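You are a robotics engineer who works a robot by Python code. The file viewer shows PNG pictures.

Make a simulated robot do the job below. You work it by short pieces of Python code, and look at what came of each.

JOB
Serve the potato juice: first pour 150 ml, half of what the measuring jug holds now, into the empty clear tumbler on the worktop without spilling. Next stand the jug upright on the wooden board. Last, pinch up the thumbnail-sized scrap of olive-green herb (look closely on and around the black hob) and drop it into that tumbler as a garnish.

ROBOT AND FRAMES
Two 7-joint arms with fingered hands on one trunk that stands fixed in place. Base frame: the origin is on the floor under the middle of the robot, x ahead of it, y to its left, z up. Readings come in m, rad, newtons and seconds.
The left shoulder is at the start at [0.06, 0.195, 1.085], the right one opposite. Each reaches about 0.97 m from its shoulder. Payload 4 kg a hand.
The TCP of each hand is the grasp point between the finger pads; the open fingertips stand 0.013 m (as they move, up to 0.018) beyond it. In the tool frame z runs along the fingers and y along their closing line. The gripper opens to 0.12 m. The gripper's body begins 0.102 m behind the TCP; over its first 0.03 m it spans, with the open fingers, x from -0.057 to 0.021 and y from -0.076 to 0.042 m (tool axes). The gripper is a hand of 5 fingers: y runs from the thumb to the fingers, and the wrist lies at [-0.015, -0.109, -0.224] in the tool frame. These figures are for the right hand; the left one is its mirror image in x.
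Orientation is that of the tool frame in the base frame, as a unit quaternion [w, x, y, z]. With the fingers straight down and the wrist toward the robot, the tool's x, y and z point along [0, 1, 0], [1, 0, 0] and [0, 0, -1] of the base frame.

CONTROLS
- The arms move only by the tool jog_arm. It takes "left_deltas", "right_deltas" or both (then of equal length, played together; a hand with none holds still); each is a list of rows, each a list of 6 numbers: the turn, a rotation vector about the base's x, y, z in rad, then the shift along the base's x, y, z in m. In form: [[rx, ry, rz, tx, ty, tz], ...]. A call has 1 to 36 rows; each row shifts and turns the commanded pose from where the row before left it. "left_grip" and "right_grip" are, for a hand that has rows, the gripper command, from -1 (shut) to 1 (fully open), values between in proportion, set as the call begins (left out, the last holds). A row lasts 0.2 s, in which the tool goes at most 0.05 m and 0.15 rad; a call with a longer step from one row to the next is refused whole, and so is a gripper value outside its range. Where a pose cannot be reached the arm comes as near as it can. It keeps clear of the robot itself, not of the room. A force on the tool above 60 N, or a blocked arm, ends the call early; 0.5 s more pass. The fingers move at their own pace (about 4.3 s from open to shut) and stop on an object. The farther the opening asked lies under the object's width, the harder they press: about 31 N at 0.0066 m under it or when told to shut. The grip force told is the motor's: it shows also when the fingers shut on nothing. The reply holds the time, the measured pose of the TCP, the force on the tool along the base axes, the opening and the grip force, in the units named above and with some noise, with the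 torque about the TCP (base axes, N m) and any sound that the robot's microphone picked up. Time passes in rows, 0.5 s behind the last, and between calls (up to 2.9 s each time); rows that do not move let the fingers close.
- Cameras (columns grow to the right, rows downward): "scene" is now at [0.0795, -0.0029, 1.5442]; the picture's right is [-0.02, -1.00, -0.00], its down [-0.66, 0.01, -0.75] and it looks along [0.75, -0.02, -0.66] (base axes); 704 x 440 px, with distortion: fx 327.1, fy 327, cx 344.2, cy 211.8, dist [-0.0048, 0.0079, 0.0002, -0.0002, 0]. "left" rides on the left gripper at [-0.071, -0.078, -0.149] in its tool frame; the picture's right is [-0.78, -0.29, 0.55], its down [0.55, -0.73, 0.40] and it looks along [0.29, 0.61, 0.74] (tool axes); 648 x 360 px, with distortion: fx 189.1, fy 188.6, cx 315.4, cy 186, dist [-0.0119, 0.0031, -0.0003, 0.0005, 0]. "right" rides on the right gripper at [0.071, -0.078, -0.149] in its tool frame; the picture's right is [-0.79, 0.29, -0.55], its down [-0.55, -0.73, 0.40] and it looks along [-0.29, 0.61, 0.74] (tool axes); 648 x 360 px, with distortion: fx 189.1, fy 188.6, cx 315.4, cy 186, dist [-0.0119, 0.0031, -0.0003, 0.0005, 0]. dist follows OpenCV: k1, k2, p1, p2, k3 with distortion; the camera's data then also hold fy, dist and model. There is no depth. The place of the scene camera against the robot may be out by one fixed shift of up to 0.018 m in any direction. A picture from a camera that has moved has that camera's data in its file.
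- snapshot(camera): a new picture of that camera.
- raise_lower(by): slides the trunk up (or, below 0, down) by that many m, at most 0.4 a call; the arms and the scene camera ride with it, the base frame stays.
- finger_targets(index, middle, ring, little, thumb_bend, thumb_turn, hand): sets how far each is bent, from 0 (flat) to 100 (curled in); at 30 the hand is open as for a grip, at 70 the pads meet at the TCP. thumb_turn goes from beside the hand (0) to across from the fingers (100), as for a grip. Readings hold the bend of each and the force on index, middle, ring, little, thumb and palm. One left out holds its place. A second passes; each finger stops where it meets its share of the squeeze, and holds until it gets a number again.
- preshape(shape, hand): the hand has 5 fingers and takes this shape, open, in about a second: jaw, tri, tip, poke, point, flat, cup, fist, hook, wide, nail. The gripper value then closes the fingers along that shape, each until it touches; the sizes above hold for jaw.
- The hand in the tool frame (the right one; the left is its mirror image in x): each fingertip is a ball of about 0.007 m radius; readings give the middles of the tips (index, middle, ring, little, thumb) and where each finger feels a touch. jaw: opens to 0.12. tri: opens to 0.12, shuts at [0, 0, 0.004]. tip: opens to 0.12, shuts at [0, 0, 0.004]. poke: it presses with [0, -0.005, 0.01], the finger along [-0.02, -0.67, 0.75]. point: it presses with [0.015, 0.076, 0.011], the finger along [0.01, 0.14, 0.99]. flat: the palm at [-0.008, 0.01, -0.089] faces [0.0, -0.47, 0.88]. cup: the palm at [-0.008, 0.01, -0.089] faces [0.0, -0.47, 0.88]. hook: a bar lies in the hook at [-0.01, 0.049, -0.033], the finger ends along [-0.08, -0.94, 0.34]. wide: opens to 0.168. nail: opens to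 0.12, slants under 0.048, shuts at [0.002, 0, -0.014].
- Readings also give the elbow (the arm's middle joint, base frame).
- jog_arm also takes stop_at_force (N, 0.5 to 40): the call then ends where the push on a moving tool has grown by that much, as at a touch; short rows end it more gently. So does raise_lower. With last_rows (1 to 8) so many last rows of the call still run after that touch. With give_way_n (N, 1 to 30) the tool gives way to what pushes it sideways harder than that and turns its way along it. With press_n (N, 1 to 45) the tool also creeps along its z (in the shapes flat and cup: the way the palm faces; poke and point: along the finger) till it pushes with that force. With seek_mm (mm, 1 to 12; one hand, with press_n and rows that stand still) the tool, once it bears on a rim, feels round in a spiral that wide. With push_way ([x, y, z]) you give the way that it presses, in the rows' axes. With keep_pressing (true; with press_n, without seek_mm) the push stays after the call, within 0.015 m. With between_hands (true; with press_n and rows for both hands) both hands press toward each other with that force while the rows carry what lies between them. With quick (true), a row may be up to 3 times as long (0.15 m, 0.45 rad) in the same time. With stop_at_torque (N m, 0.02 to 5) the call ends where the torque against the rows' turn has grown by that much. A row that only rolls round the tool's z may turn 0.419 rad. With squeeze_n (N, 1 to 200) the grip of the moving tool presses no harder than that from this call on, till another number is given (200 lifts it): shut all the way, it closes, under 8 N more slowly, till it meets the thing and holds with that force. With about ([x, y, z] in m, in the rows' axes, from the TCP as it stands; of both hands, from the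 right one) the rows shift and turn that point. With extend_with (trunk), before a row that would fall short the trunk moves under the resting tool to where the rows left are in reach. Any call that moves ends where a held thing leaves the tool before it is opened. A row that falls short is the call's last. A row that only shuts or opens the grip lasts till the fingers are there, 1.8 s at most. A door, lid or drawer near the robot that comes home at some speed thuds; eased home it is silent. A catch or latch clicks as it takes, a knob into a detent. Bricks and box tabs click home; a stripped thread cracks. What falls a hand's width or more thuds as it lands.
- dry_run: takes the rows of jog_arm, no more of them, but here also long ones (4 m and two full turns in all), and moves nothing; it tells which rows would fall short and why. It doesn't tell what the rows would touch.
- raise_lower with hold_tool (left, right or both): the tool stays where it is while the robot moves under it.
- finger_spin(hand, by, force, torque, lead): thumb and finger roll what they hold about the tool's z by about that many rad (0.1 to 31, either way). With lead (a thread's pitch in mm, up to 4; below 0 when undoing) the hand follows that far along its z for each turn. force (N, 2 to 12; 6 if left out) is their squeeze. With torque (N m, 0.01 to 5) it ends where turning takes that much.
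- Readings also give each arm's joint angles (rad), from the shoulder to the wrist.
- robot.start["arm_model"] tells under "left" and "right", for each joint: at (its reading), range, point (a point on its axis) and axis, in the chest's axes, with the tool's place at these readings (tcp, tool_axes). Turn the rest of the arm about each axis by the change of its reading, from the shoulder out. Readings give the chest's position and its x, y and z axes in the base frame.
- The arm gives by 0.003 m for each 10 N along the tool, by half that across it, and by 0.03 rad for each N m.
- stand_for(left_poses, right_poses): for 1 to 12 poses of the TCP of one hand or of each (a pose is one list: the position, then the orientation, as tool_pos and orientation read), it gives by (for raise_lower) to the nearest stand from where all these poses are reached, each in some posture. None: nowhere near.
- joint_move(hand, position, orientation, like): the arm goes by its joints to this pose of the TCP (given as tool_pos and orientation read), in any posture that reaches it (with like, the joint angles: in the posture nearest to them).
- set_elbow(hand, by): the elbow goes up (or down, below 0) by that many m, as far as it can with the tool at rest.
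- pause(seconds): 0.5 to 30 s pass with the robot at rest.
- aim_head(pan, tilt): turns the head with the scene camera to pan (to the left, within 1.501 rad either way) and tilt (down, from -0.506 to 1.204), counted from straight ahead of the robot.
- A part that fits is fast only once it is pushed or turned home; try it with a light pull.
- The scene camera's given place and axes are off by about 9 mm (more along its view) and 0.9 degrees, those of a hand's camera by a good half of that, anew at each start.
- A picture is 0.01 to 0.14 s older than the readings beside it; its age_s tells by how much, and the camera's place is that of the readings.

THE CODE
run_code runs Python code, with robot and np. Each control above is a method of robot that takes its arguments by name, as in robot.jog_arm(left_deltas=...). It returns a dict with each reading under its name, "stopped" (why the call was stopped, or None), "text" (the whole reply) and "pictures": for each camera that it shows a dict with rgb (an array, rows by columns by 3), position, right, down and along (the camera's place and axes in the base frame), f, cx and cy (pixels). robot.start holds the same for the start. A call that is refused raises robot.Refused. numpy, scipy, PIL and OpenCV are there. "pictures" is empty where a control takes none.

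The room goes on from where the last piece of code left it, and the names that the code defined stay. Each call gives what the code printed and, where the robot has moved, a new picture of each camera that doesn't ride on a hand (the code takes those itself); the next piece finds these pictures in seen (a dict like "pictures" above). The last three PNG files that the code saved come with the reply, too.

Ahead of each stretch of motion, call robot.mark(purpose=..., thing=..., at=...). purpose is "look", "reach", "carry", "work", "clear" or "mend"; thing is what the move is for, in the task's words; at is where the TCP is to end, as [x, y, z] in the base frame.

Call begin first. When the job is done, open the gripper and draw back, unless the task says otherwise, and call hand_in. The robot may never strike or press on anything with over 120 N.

Request:
begin()

```text
The code runs in /workdir/runs/start0.
time_s: 0.0
left_tool_pos: [0.6116, 0.0929, 1.2154]
left_orientation: [0.0, 0.707, 0.707, -0.001]
left_force: [0.7, 0.3, -0.1]
left_wrist_torque: [-0.02, 0.02, -0.01]
left_width: 0.1198
left_grip_force: 0.0
left_shape: jaw
left_bend: [30.0, 30.0, 30.0, 30.0, 30.0, 97.0]
left_finger forces: [0.0, 0.1, 0.0, 0.1, 0.0, 0.0]
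left_fingertips: [[-0.0056, 0.0671, 0.0044], [0.011, 0.0668, 0.0054], [0.0276, 0.0678, -0.0001], [0.043, 0.0699, -0.0183], [-0.0004, -0.0676, 0.0018]]
left_joint angles: [-0.518, 0.243, 0.016, 1.628, -0.735, 0.946, 0.757]
left_elbow: [0.1645, 0.2524, 1.4173]
right_tool_pos: [0.453, -0.3077, 1.295]
right_orientation: [-0.001, 0.707, 0.707, 0.0]
right_force: [0.0, 0.2, 0.1]
right_wrist_torque: [-0.04, 0.0, 0.0]
right_width: 0.1197
right_grip_force: 0.0
right_shape: jaw
right_bend: [30.0, 30.0, 30.0, 30.0, 30.0, 97.0]
right_finger forces: [0.2, 0.0, 0.0, 0.0, 0.0, 0.0]
right_fingertips: [[0.0068, 0.0671, 0.0044], [-0.0102, 0.0669, 0.0051], [-0.0289, 0.0682, -0.0002], [-0.0427, 0.0692, -0.0183], [0.0004, -0.0672, 0.0021]]
right_joint angles: [0.091, -0.293, 0.29, 1.738, -0.363, 1.107, 0.161]
right_elbow: [-0.0047, -0.2947, 1.4163]
trunk travel left (down, up): [-0.507, 0.083]
chest position: [0.0015, -0.0005, 1.0852]
chest axes: [[1.0, 0.0, -0.0012], [0.0, 1.0, 0.0004], [0.0012, -0.0004, 1.0]]
head pan, tilt: [-0.021, 0.714]
at 0 s; pictures: scene
```

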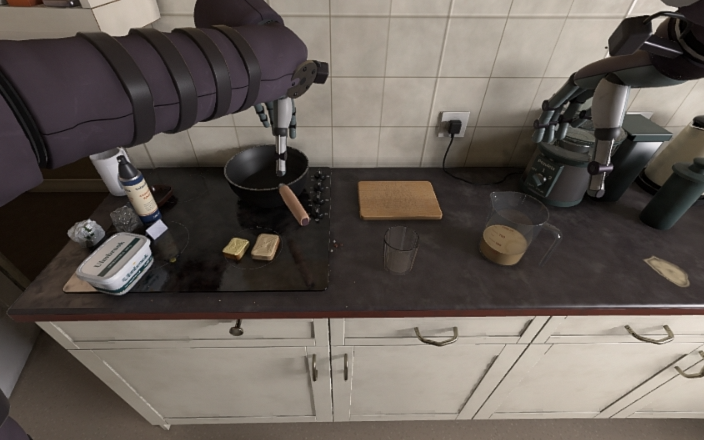

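```python
import os, json
from PIL import Image
print(os.getcwd())
s=robot.start
for k,v in s.items():
    if k not in('pictures','text'): print(k, v)
p=s['pictures']['scene']
print({k:v for k,v in p.items() if k!='rgb'})
im=Image.fromarray(p['rgb']); im.resize((1408,880),Image.LANCZOS).save('s0.png')
pl=robot.snapshot(camera='left'); pr=robot.snapshot(camera='right')
print(pl['text'])
for n,r in(('left',pl),('right',pr)):
    q=r['pictures'][n]; print({k:v for k,v in q.items() if k!='rgb'})
    Image.fromarray(q['rgb']).resize((1296,720),Image.LANCZOS).save(n+'0.png')
```

```text
/workdir/runs/start0
stopped None
time_s 0.0
left_tool_pos [0.6116, 0.0929, 1.2154]
left_orientation [0.0, 0.707, 0.707, -0.001]
left_force [0.7, 0.3, -0.1]
left_wrist_torque [-0.02, 0.02, -0.01]
left_width 0.1198
left_grip_force 0.0
left_shape jaw
left_bend [30.0, 30.0, 30.0, 30.0, 30.0, 97.0]
left_finger forces [0.0, 0.1, 0.0, 0.1, 0.0, 0.0]
left_fingertips [[-0.0056, 0.0671, 0.0044], [0.011, 0.0668, 0.0054], [0.0276, 0.0678, -0.0001], [0.043, 0.0699, -0.0183], [-0.0004, -0.0676, 0.0018]]
left_joint angles [-0.518, 0.243, 0.016, 1.628, -0.735, 0.946, 0.757]
left_elbow [0.1645, 0.2524, 1.4173]
right_tool_pos [0.453, -0.3077, 1.295]
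right_orientation [-0.001, 0.707, 0.707, 0.0]
right_force [0.0, 0.2, 0.1]
right_wrist_torque [-0.04, 0.0, 0.0]
right_width 0.1197
right_grip_force 0.0
right_shape jaw
right_bend [30.0, 30.0, 30.0, 30.0, 30.0, 97.0]
right_finger forces [0.2, 0.0, 0.0, 0.0, 0.0, 0.0]
right_fingertips [[0.0068, 0.0671, 0.0044], [-0.0102, 0.0669, 0.0051], [-0.0289, 0.0682, -0.0002], [-0.0427, 0.0692, -0.0183], [0.0004, -0.0672, 0.0021]]
right_joint angles [0.091, -0.293, 0.29, 1.738, -0.363, 1.107, 0.161]
right_elbow [-0.0047, -0.2947, 1.4163]
trunk travel left (down, up) [-0.507, 0.083]
chest position [0.0015, -0.0005, 1.0852]
chest axes [[1.0, 0.0, -0.0012], [0.0, 1.0, 0.0004], [0.0012, -0.0004, 1.0]]
head pan, tilt [-0.021, 0.714]
arm_model {'left': {'at': [-0.51749, 0.24347, 0.01518, 1.62839, -0.73496, 0.94667, 0.758], 'range': [[-2.25147, 2.25147], [-1.46608, 2.05949], [-2.56563, 2.56563], [0.03491, 2.56563], [-2.86234, 2.86234], [-2.00713, 2.00713], [-3.00197, 3.00197]], 'point': [[0.0589, 0.138, -0.1558], [0.0587, 0.1951, 0.0003], [0.0808, 0.2185, 0.101], [0.1636, 0.2524, 0.3338], [0.2664, 0.1964, 0.357], [0.4998, 0.1094, 0.3572], [0.542, 0.1094, 0.3013]], 'axis': [[-0.0011, 0.3433, 0.9392], [0.4951, 0.8162, -0.2978], [-0.2084, -0.2212, -0.9527], [0.5078, 0.808, -0.2987], [-0.8225, 0.5579, 0.1109], [0.5485, 0.7264, 0.414], [-0.6027, 0.0004, 0.798]], 'slides': [False, False, False, False, False, False, False], 'tcp': [0.6087, 0.0943, 0.1336], 'tool_axes': [[0.0, 1.0, -0.0005], [1.0, 0.0, 0.0012], [0.0012, -0.0005, -1.0]]}, 'right': {'at': [0.09076, -0.29252, 0.28903, 1.738, -0.36355, 1.10584, 0.16092], 'range': [[-2.25147, 2.25147], [-1.46608, 2.05949], [-2.56563, 2.56563], [0.03491, 2.56563], [-2.86234, 2.86234], [-2.00713, 2.00713], [-3.00197, 3.00197]], 'point': [[0.0589, -0.1373, -0.1557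], [0.0587, -0.1942, 0.0004], [0.0283, -0.2262, 0.0964], [-0.0074, -0.2975, 0.3328], [0.0981, -0.292, 0.3883], [0.3407, -0.3216, 0.4364], [0.3829, -0.3216, 0.3805]], 'axis': [[0.0011, 0.3425, -0.9395], [0.0902, 0.9357, 0.3412], [-0.2882, -0.3034, 0.9083], [-0.1853, 0.9482, 0.258], [0.9743, 0.1431, 0.1738], [-0.1277, 0.9871, -0.0969], [0.6026, -0.0003, -0.798]], 'slides': [False, False, False, False, False, False, False], 'tcp': [0.4496, -0.3067, 0.2128], 'tool_axes': [[0.0001, 1.0, -0.0004], [1.0, -0.0001, 0.001], [0.001, -0.0004, -1.0]]}}
{'position': array([ 0.0795, -0.0029,  1.5442]), 'right': array([-2.120e-02, -9.998e-01, -4.000e-04]), 'down': array([-0.656 ,  0.0142, -0.7546]), 'along': array([ 0.7545, -0.0157, -0.6562]), 'f': 327.1, 'cx': 344.2, 'cy': 211.8, 'fy': 327.0, 'dist': array([-0.0048,  0.0079,  0.0002, -0.0002,  0.    ]), 'model': 'radial', 'age_s': 0.026}
taken
{'position': array([0.5332, 0.0217, 1.3654]), 'right': array([-0.2923, -0.7848, -0.5466]), 'down': array([-0.7347,  0.5502, -0.3969]), 'along': array([ 0.6121,  0.2855, -0.7374]), 'f': 189.1, 'cx': 315.4, 'cy': 186.0, 'fy': 188.6, 'dist': array([-0.0119,  0.0031, -0.0003,  0.0005,  0.    ]), 'model': 'radial', 'age_s': 0.029}
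{'position': array([ 0.3748, -0.2377,  1.4449]), 'right': array([ 0.2898, -0.7853,  0.5471]), 'down': array([-0.7355, -0.5485, -0.3976]), 'along': array([ 0.6124, -0.2872, -0.7366]), 'f': 189.1, 'cx': 315.4, 'cy': 186.0, 'fy': 188.6, 'dist': array([-0.0119,  0.0031, -0.0003,  0.0005,  0.    ]), 'model': 'radial', 'age_s': 0.031}
at 0 s; pictures: s0.png, left0.png, right0.png
```

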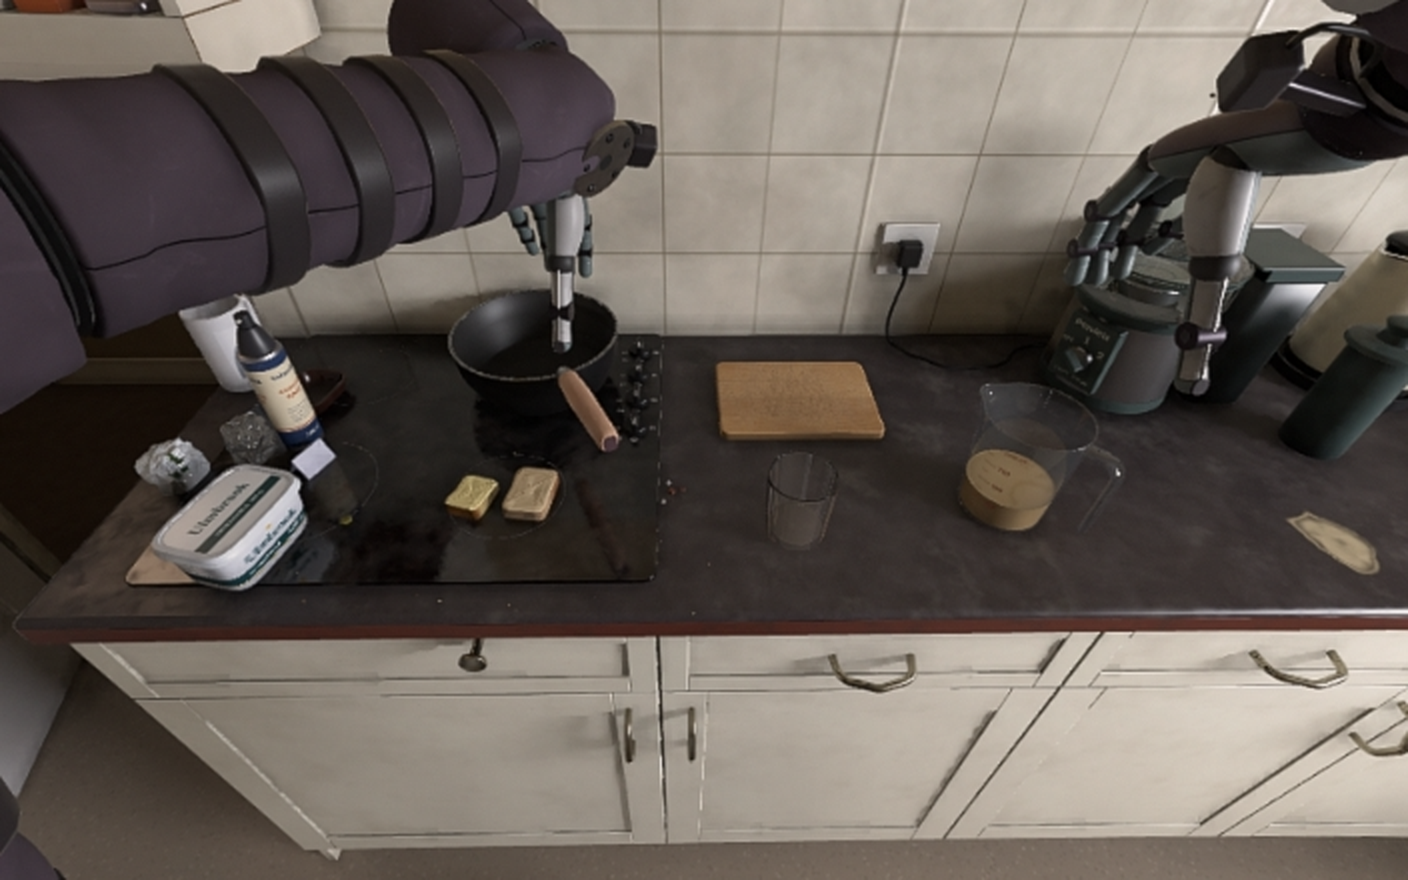

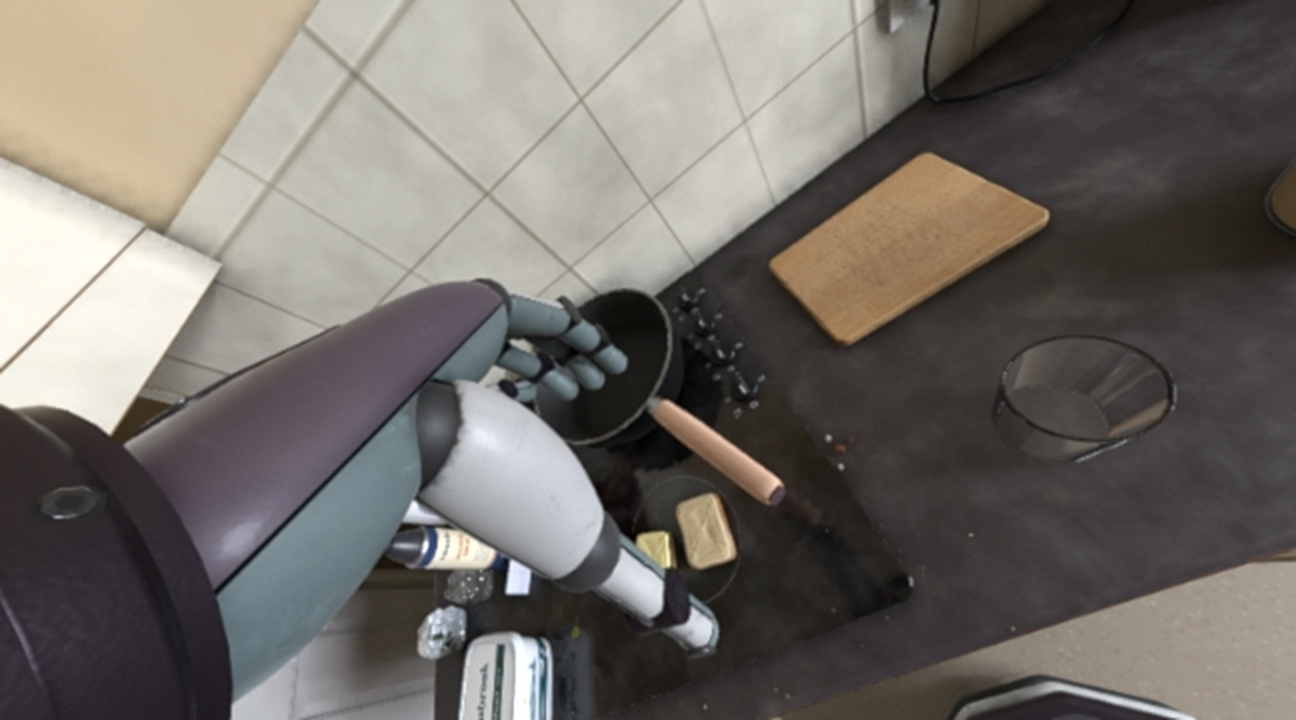

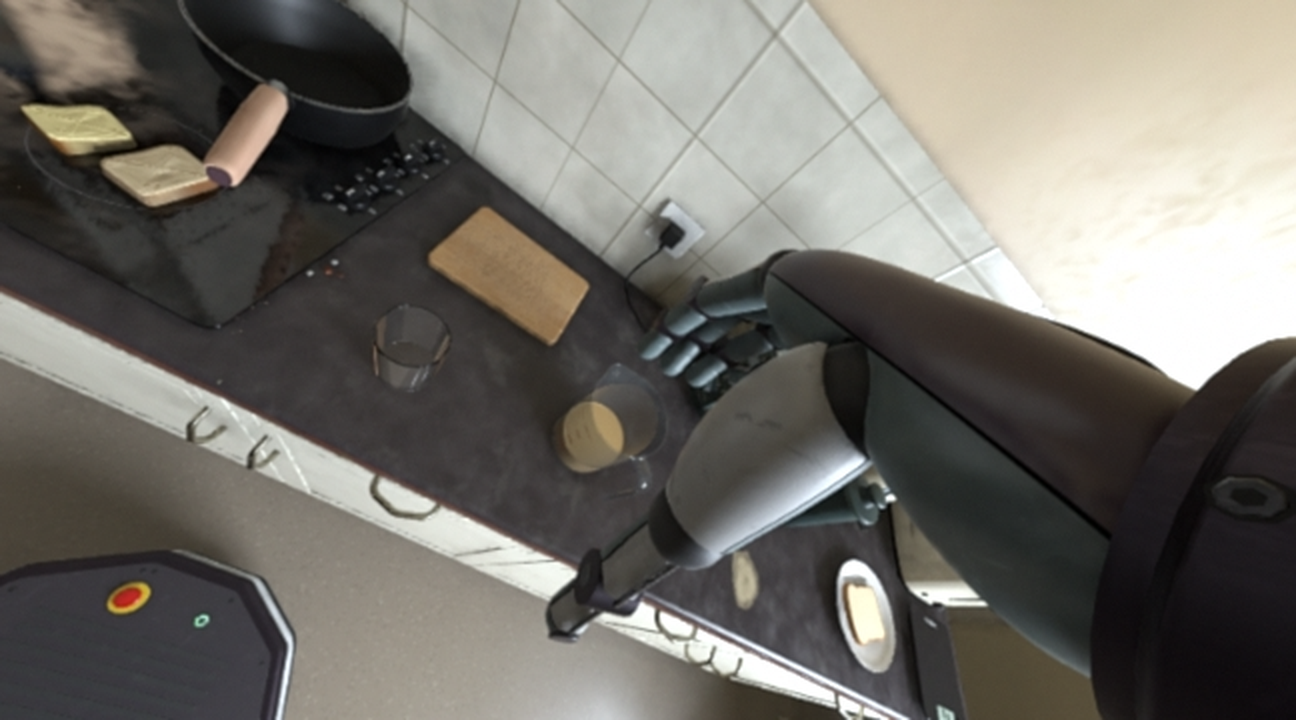

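```python
import cv2
from scipy.spatial.transform import Rotation as R
def avgshot(cam,n=6):
    ps=[robot.snapshot(camera=cam)['pictures'][cam] for _ in range(n)]
    q=dict(ps[-1]); q['rgb']=np.mean([p['rgb'].astype(float) for p in ps],0).round().astype(np.uint8)
    return q
S0=avgshot('scene'); L0=avgshot('left'); R0=avgshot('right')
def KD(c):
    return np.array([[c['f'],0,c['cx']],[0,c.get('fy',c['f']),c['cy']],[0,0,1.]]), np.array(c['dist'],float)
def Rc(c):
    M=np.array([c['right'],c['down'],c['along']],float).T
    u,_,vt=np.linalg.svd(M); return u@vt
def ray(c,u,v):
    K,D=KD(c); n=cv2.undistortPoints(np.array([[[u,v]]],float),K,D)[0,0]
    d=Rc(c)@np.array([n[0],n[1],1.]); return np.array(c['position'],float), d/np.linalg.norm(d)
def proj(c,P):
    P=np.atleast_2d(np.array(P,float)); K,D=KD(c)
    X=(P-np.array(c['position']))@Rc(c)
    return cv2.projectPoints(X.reshape(-1,1,3),np.zeros(3),np.zeros(3),K,D)[0].reshape(-1,2)
def onz(c,u,v,z):
    o,d=ray(c,u,v); return o+d*(z-o[2])/d[2]
def tri(*obs):
    A=np.zeros((3,3)); b=np.zeros(3); rs=[]
    for c,u,v in obs:
        o,d=ray(c,u,v); M=np.eye(3)-np.outer(d,d); A+=M; b+=M@o; rs.append((o,M))
    P=np.linalg.solve(A,b); return P,[round(float(np.linalg.norm(M@(P-o))),4) for o,M in rs]
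from PIL import ImageDraw
def crop(c,x0,y0,x1,y1,sc,name,gam=1.0,pts=None,grid=10,lines=None):
    a=c['rgb'][y0:y1,x0:x1].astype(float)/255
    a=(a**gam*255).clip(0,255).astype(np.uint8)
    im=Image.fromarray(a).resize(((x1-x0)*sc,(y1-y0)*sc),Image.BICUBIC)
    d=ImageDraw.Draw(im)
    f=lambda u,v:((u-x0+.5)*sc,(v-y0+.5)*sc)
    if grid:
        for u in range((x0//grid+1)*grid,x1,grid):
            X=f(u,0)[0]; d.line([X,0,X,8],fill=(255,255,0)); d.text((X+2,8),str(u),fill=(255,255,0))
        for v in range((y0//grid+1)*grid,y1,grid):
            Y=f(0,v)[1]; d.line([0,Y,8,Y],fill=(255,255,0)); d.text((10,Y-5),str(v),fill=(255,255,0))
    if pts is not None:
        for u,v in pts:
            X,Y=f(u,v); d.ellipse([X-1.5,Y-1.5,X+1.5,Y+1.5],fill=(255,0,0))
    im.save(name)
crop(S0,465,180,575,280,10,'a.png',0.7)
crop(R0,262,170,342,260,11,'b.png',0.7)
crop(S0,120,190,350,320,6,'c.png',0.7)
```

```text
at 0 s; pictures: a.png, b.png, c.png
```

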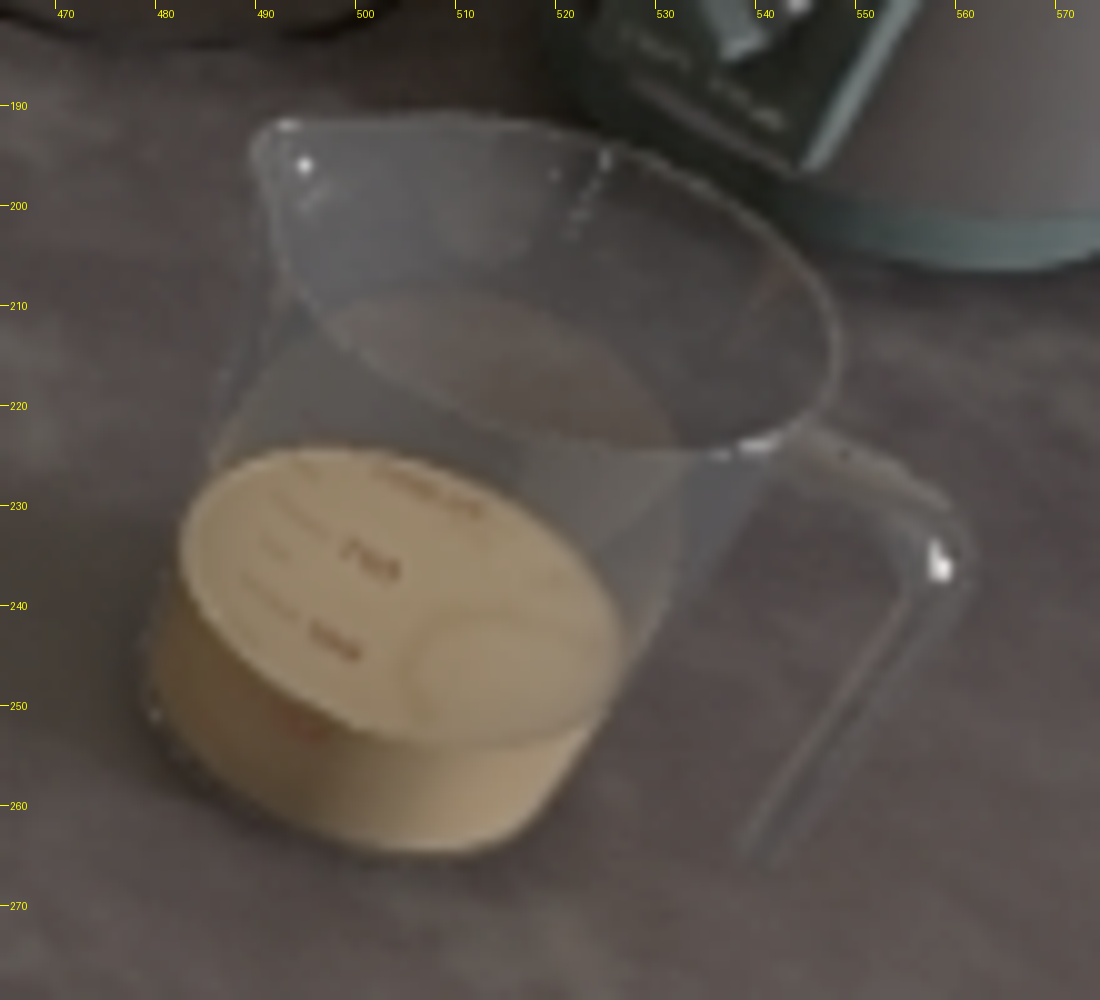

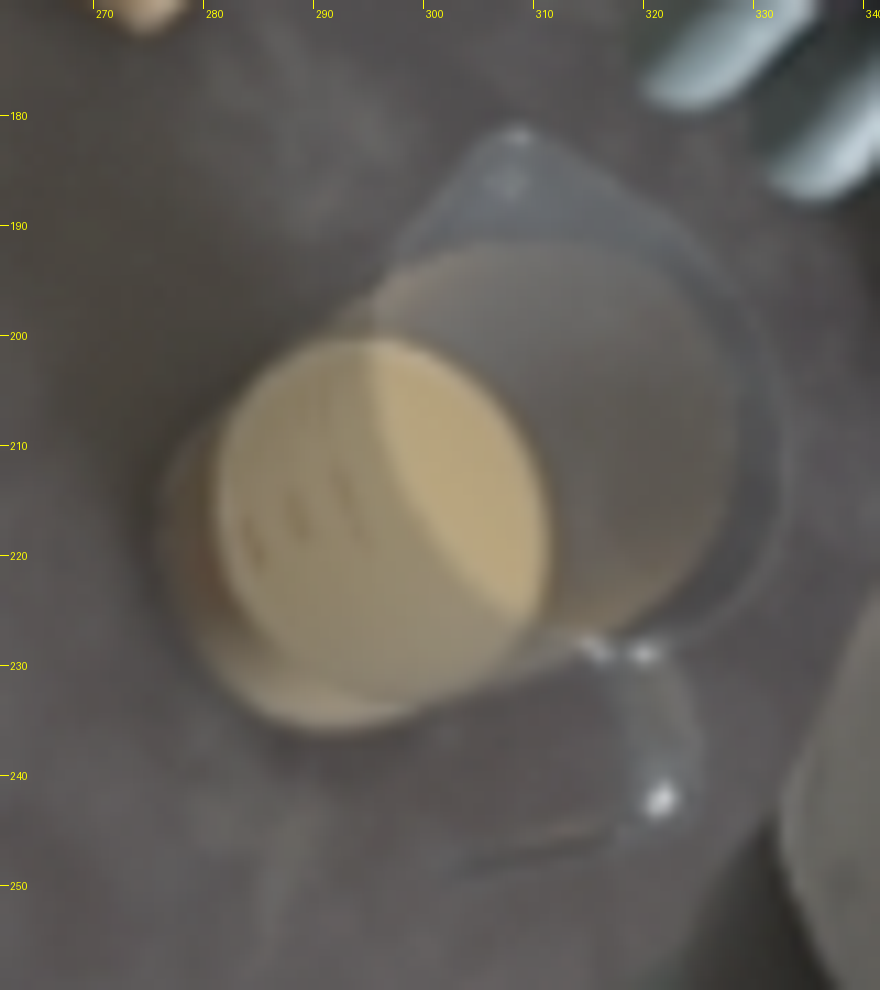

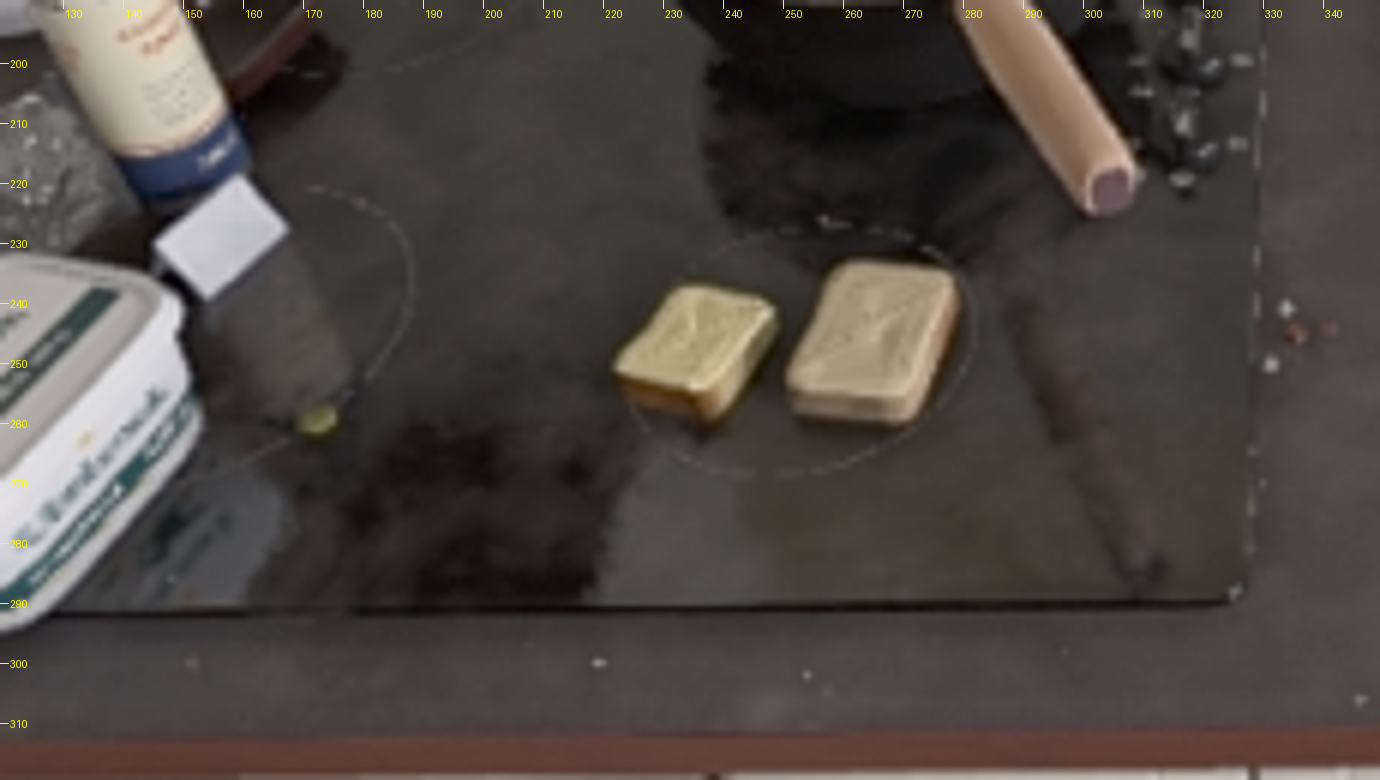

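```python
crop(S0,315,170,455,315,7,'a.png',0.7)
crop(R0,95,90,305,205,7,'b.png',0.7)
crop(L0,375,65,600,310,5,'c.png',0.7)
```

```text
at 0 s; pictures: a.png, b.png, c.png
```

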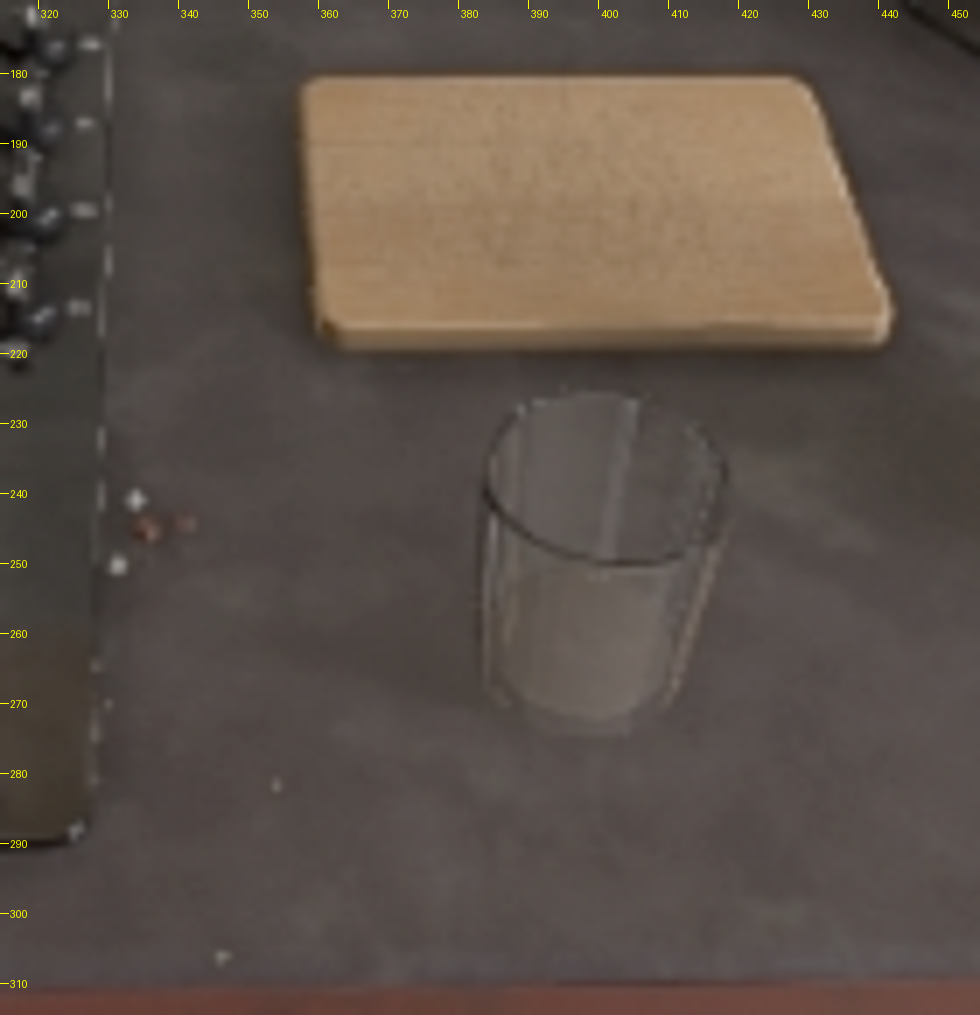

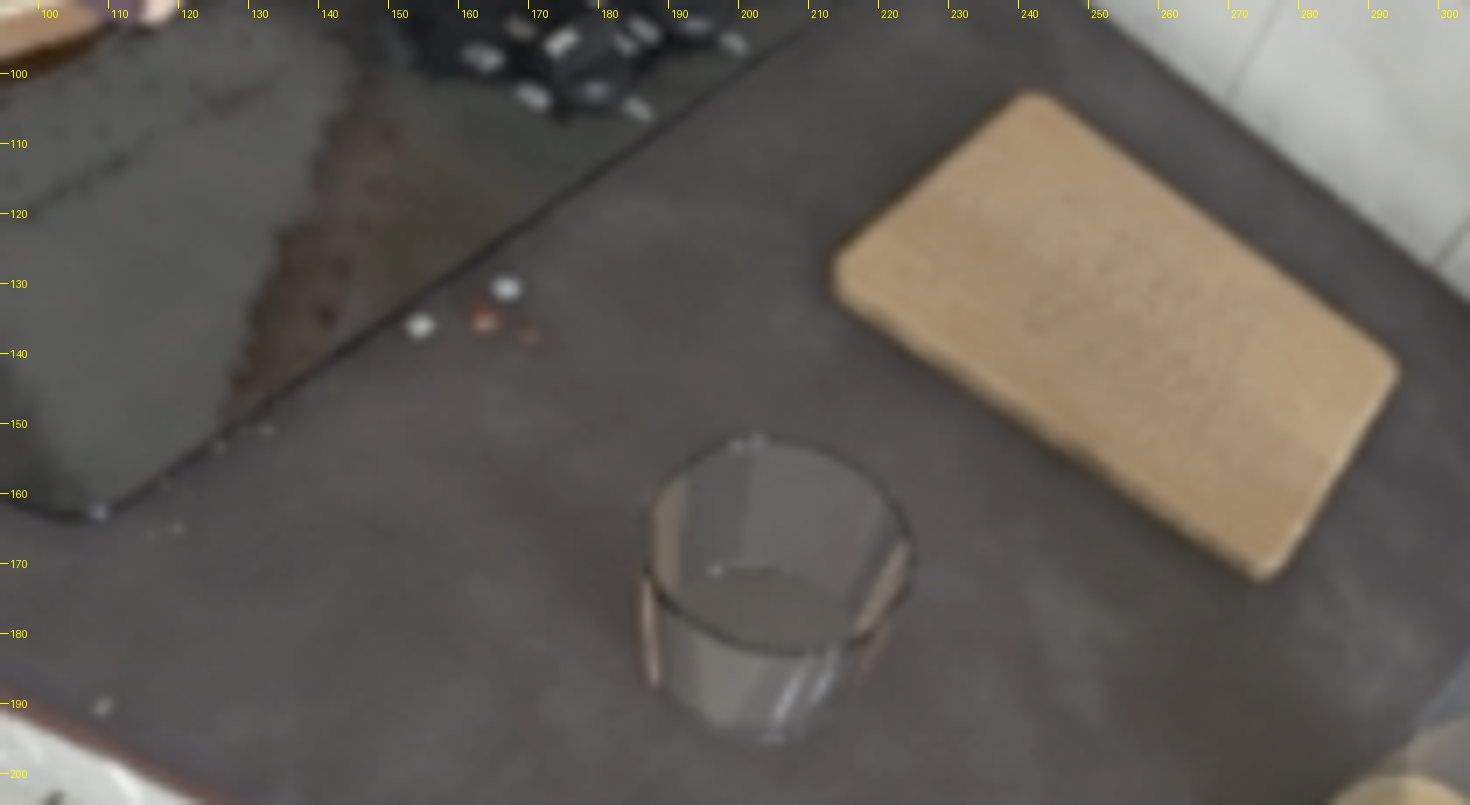

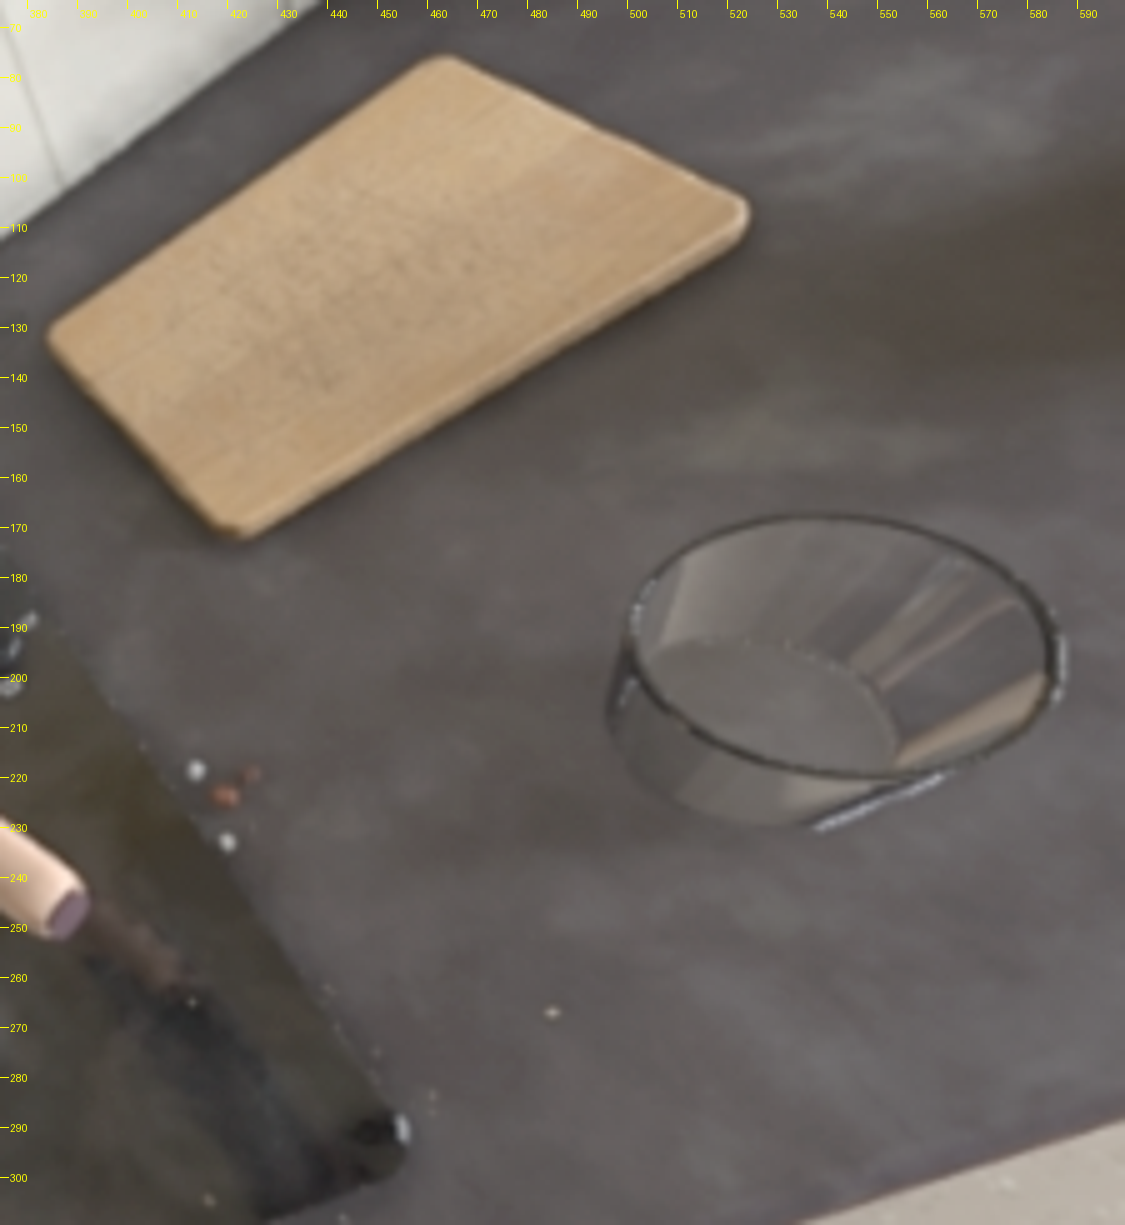

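```python
def cp(x0,y0,sc): return lambda X,Y:(x0+X/sc-.5,y0+Y/sc-.5)
a=cp(315,170,7); b=cp(95,90,7); c=cp(375,65,5)
F={'w1':(a(136,499),b(506,288),c(197,770)),'w2':(a(118,565),b(420,326),c(228,842)),'red':(a(148,530),b(484,321),c(225,795)),
'bFL':(a(299,76),b(1031,82),c(42,335)),'bFR':(a(806,75),b(1407,366),c(442,48)),'bNR':(a(899,323),b(1270,580),c(762,203)),'bNL':(a(318,328),b(822,275),c(231,540)),
}
for k,(p,q,r) in F.items():
    print(k,'all',*tri((S0,*p),(R0,*q),(L0,*r)),'RL',*tri((R0,*q),(L0,*r)),'SR',tri((S0,*p),(R0,*q))[0].round(3),'SL',tri((S0,*p),(L0,*r))[0].round(3))
print(tri((S0,*a(222,958)),(R0,*b(103,707))))
print(tri((S0,*a(277,785)),(L0,*c(552,1012))))
print('herb',tri((S0,172.4,259.5),(L0,287.6,315.2)))
crop(L0,200,250,400,360,7,'c.png',0.7)
```

```text
w1 all [0.66874491 0.00926059 0.92924549] [0.0034, 0.0032, 0.0027] RL [0.6695908  0.0089235  0.92413407] [0.0021, 0.0021] SR [0.674 0.01  0.924] SL [0.663 0.011 0.939]
w2 all [0.63768953 0.01596538 0.92798282] [0.0029, 0.0029, 0.0024] RL [0.63819281 0.01571975 0.92351428] [0.002, 0.002] SR [0.642 0.017 0.924] SL [0.634 0.017 0.936]
red all [0.65430071 0.00553036 0.92736902] [0.0033, 0.0032, 0.0023] RL [0.65564637 0.0058804  0.9202218 ] [0.0015, 0.0015] SR [0.657 0.006 0.925] SL [0.65  0.007 0.936]
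bFL all [ 0.91191089 -0.06129519  0.94419681] [0.0042, 0.0035, 0.0065] RL [ 0.91724988 -0.06102178  0.93573693] [0.0044, 0.0044] SR [ 0.919 -0.062  0.942] SL [ 0.885 -0.056  0.967]
bFR all [ 0.92243764 -0.29117008  0.93368811] [0.0044, 0.0024, 0.0067] RL [ 0.92622663 -0.29249052  0.92691069] [0.0042, 0.0042] SR [ 0.92  -0.292  0.939] SL [ 0.914 -0.286  0.94 ]
bNR all [ 0.7542144  -0.28979427  0.93277816] [0.0052, 0.002, 0.004] RL [ 0.75684219 -0.29032864  0.92535307] [0.0003, 0.0003] SR [ 0.741 -0.287  0.949] SL [ 0.755 -0.29   0.933]
bNL all [ 0.74820512 -0.061702    0.93968297] [0.0044, 0.004, 0.0046] RL [ 0.75146318 -0.06204171  0.93046124] [0.003, 0.003] SR [ 0.754 -0.062  0.936] SL [ 0.737 -0.058  0.955]
(array([ 0.48264723, -0.01626865,  0.91842154]), [0.001, 0.001])
(array([ 0.54255229, -0.03566349,  0.92757978]), [0.0004, 0.0004])
herb (array([0.60438788, 0.3927979 , 0.93662973]), [0.0086, 0.0086])
at 0 s; pictures: c.png
```

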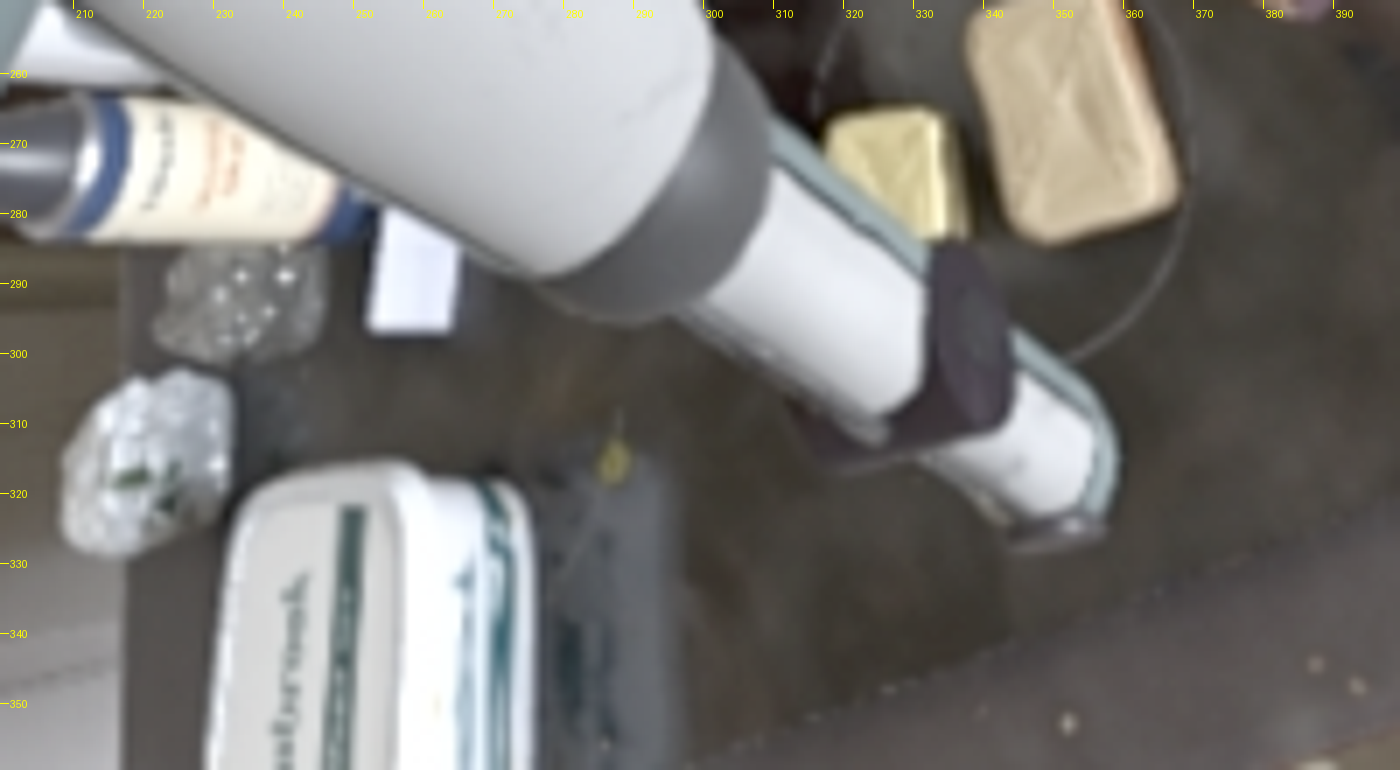

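```python
print(onz(S0,380,167.5,0.92),onz(S0,500,167,0.92),onz(R0,270,109,0.92),onz(L0,410,86,0.92))
print('front edge',onz(S0,200,312,0.92),onz(S0,350,310.5,0.92),onz(S0,650,305,0.92))
def rect(c,P0,U,V,nu,nv):
    uu,vv=np.meshgrid(np.arange(nu),np.arange(nv))
    P=np.array(P0)+uu[...,None]*np.array(U)+vv[...,None]*np.array(V)
    X=(P.reshape(-1,3)-c['position'])@Rc(c)
    m=proj(c,P.reshape(-1,3)); bad=(X[:,2]<0.02)|(np.hypot(X[:,0],X[:,1])>2.3*X[:,2]); m[bad]=-100
    m=m.reshape(nv,nu,2).astype(np.float32)
    return cv2.remap(c['rgb'],m[...,0],m[...,1],cv2.INTER_CUBIC)
ims=[rect(c,[1.03,0.7,1.6],[0,-0.001,0],[0,0,-0.001],1600,720) for c in(S0,R0,L0)]
for n,i in zip('abc',ims): Image.fromarray(i).save(n+'.png')
```

```text
[ 1.02719034 -0.14611426  0.92      ] [ 1.02154655 -0.56108113  0.92      ] [ 1.00235221 -0.14368183  0.92      ] [ 1.00974727 -0.20175878  0.92      ]
front edge [0.4753834  0.29926442 0.92      ] [ 0.47212449 -0.0235037   0.92      ] [ 0.47243037 -0.67970089  0.92      ]
at 0 s; pictures: a.png, b.png, c.png
```

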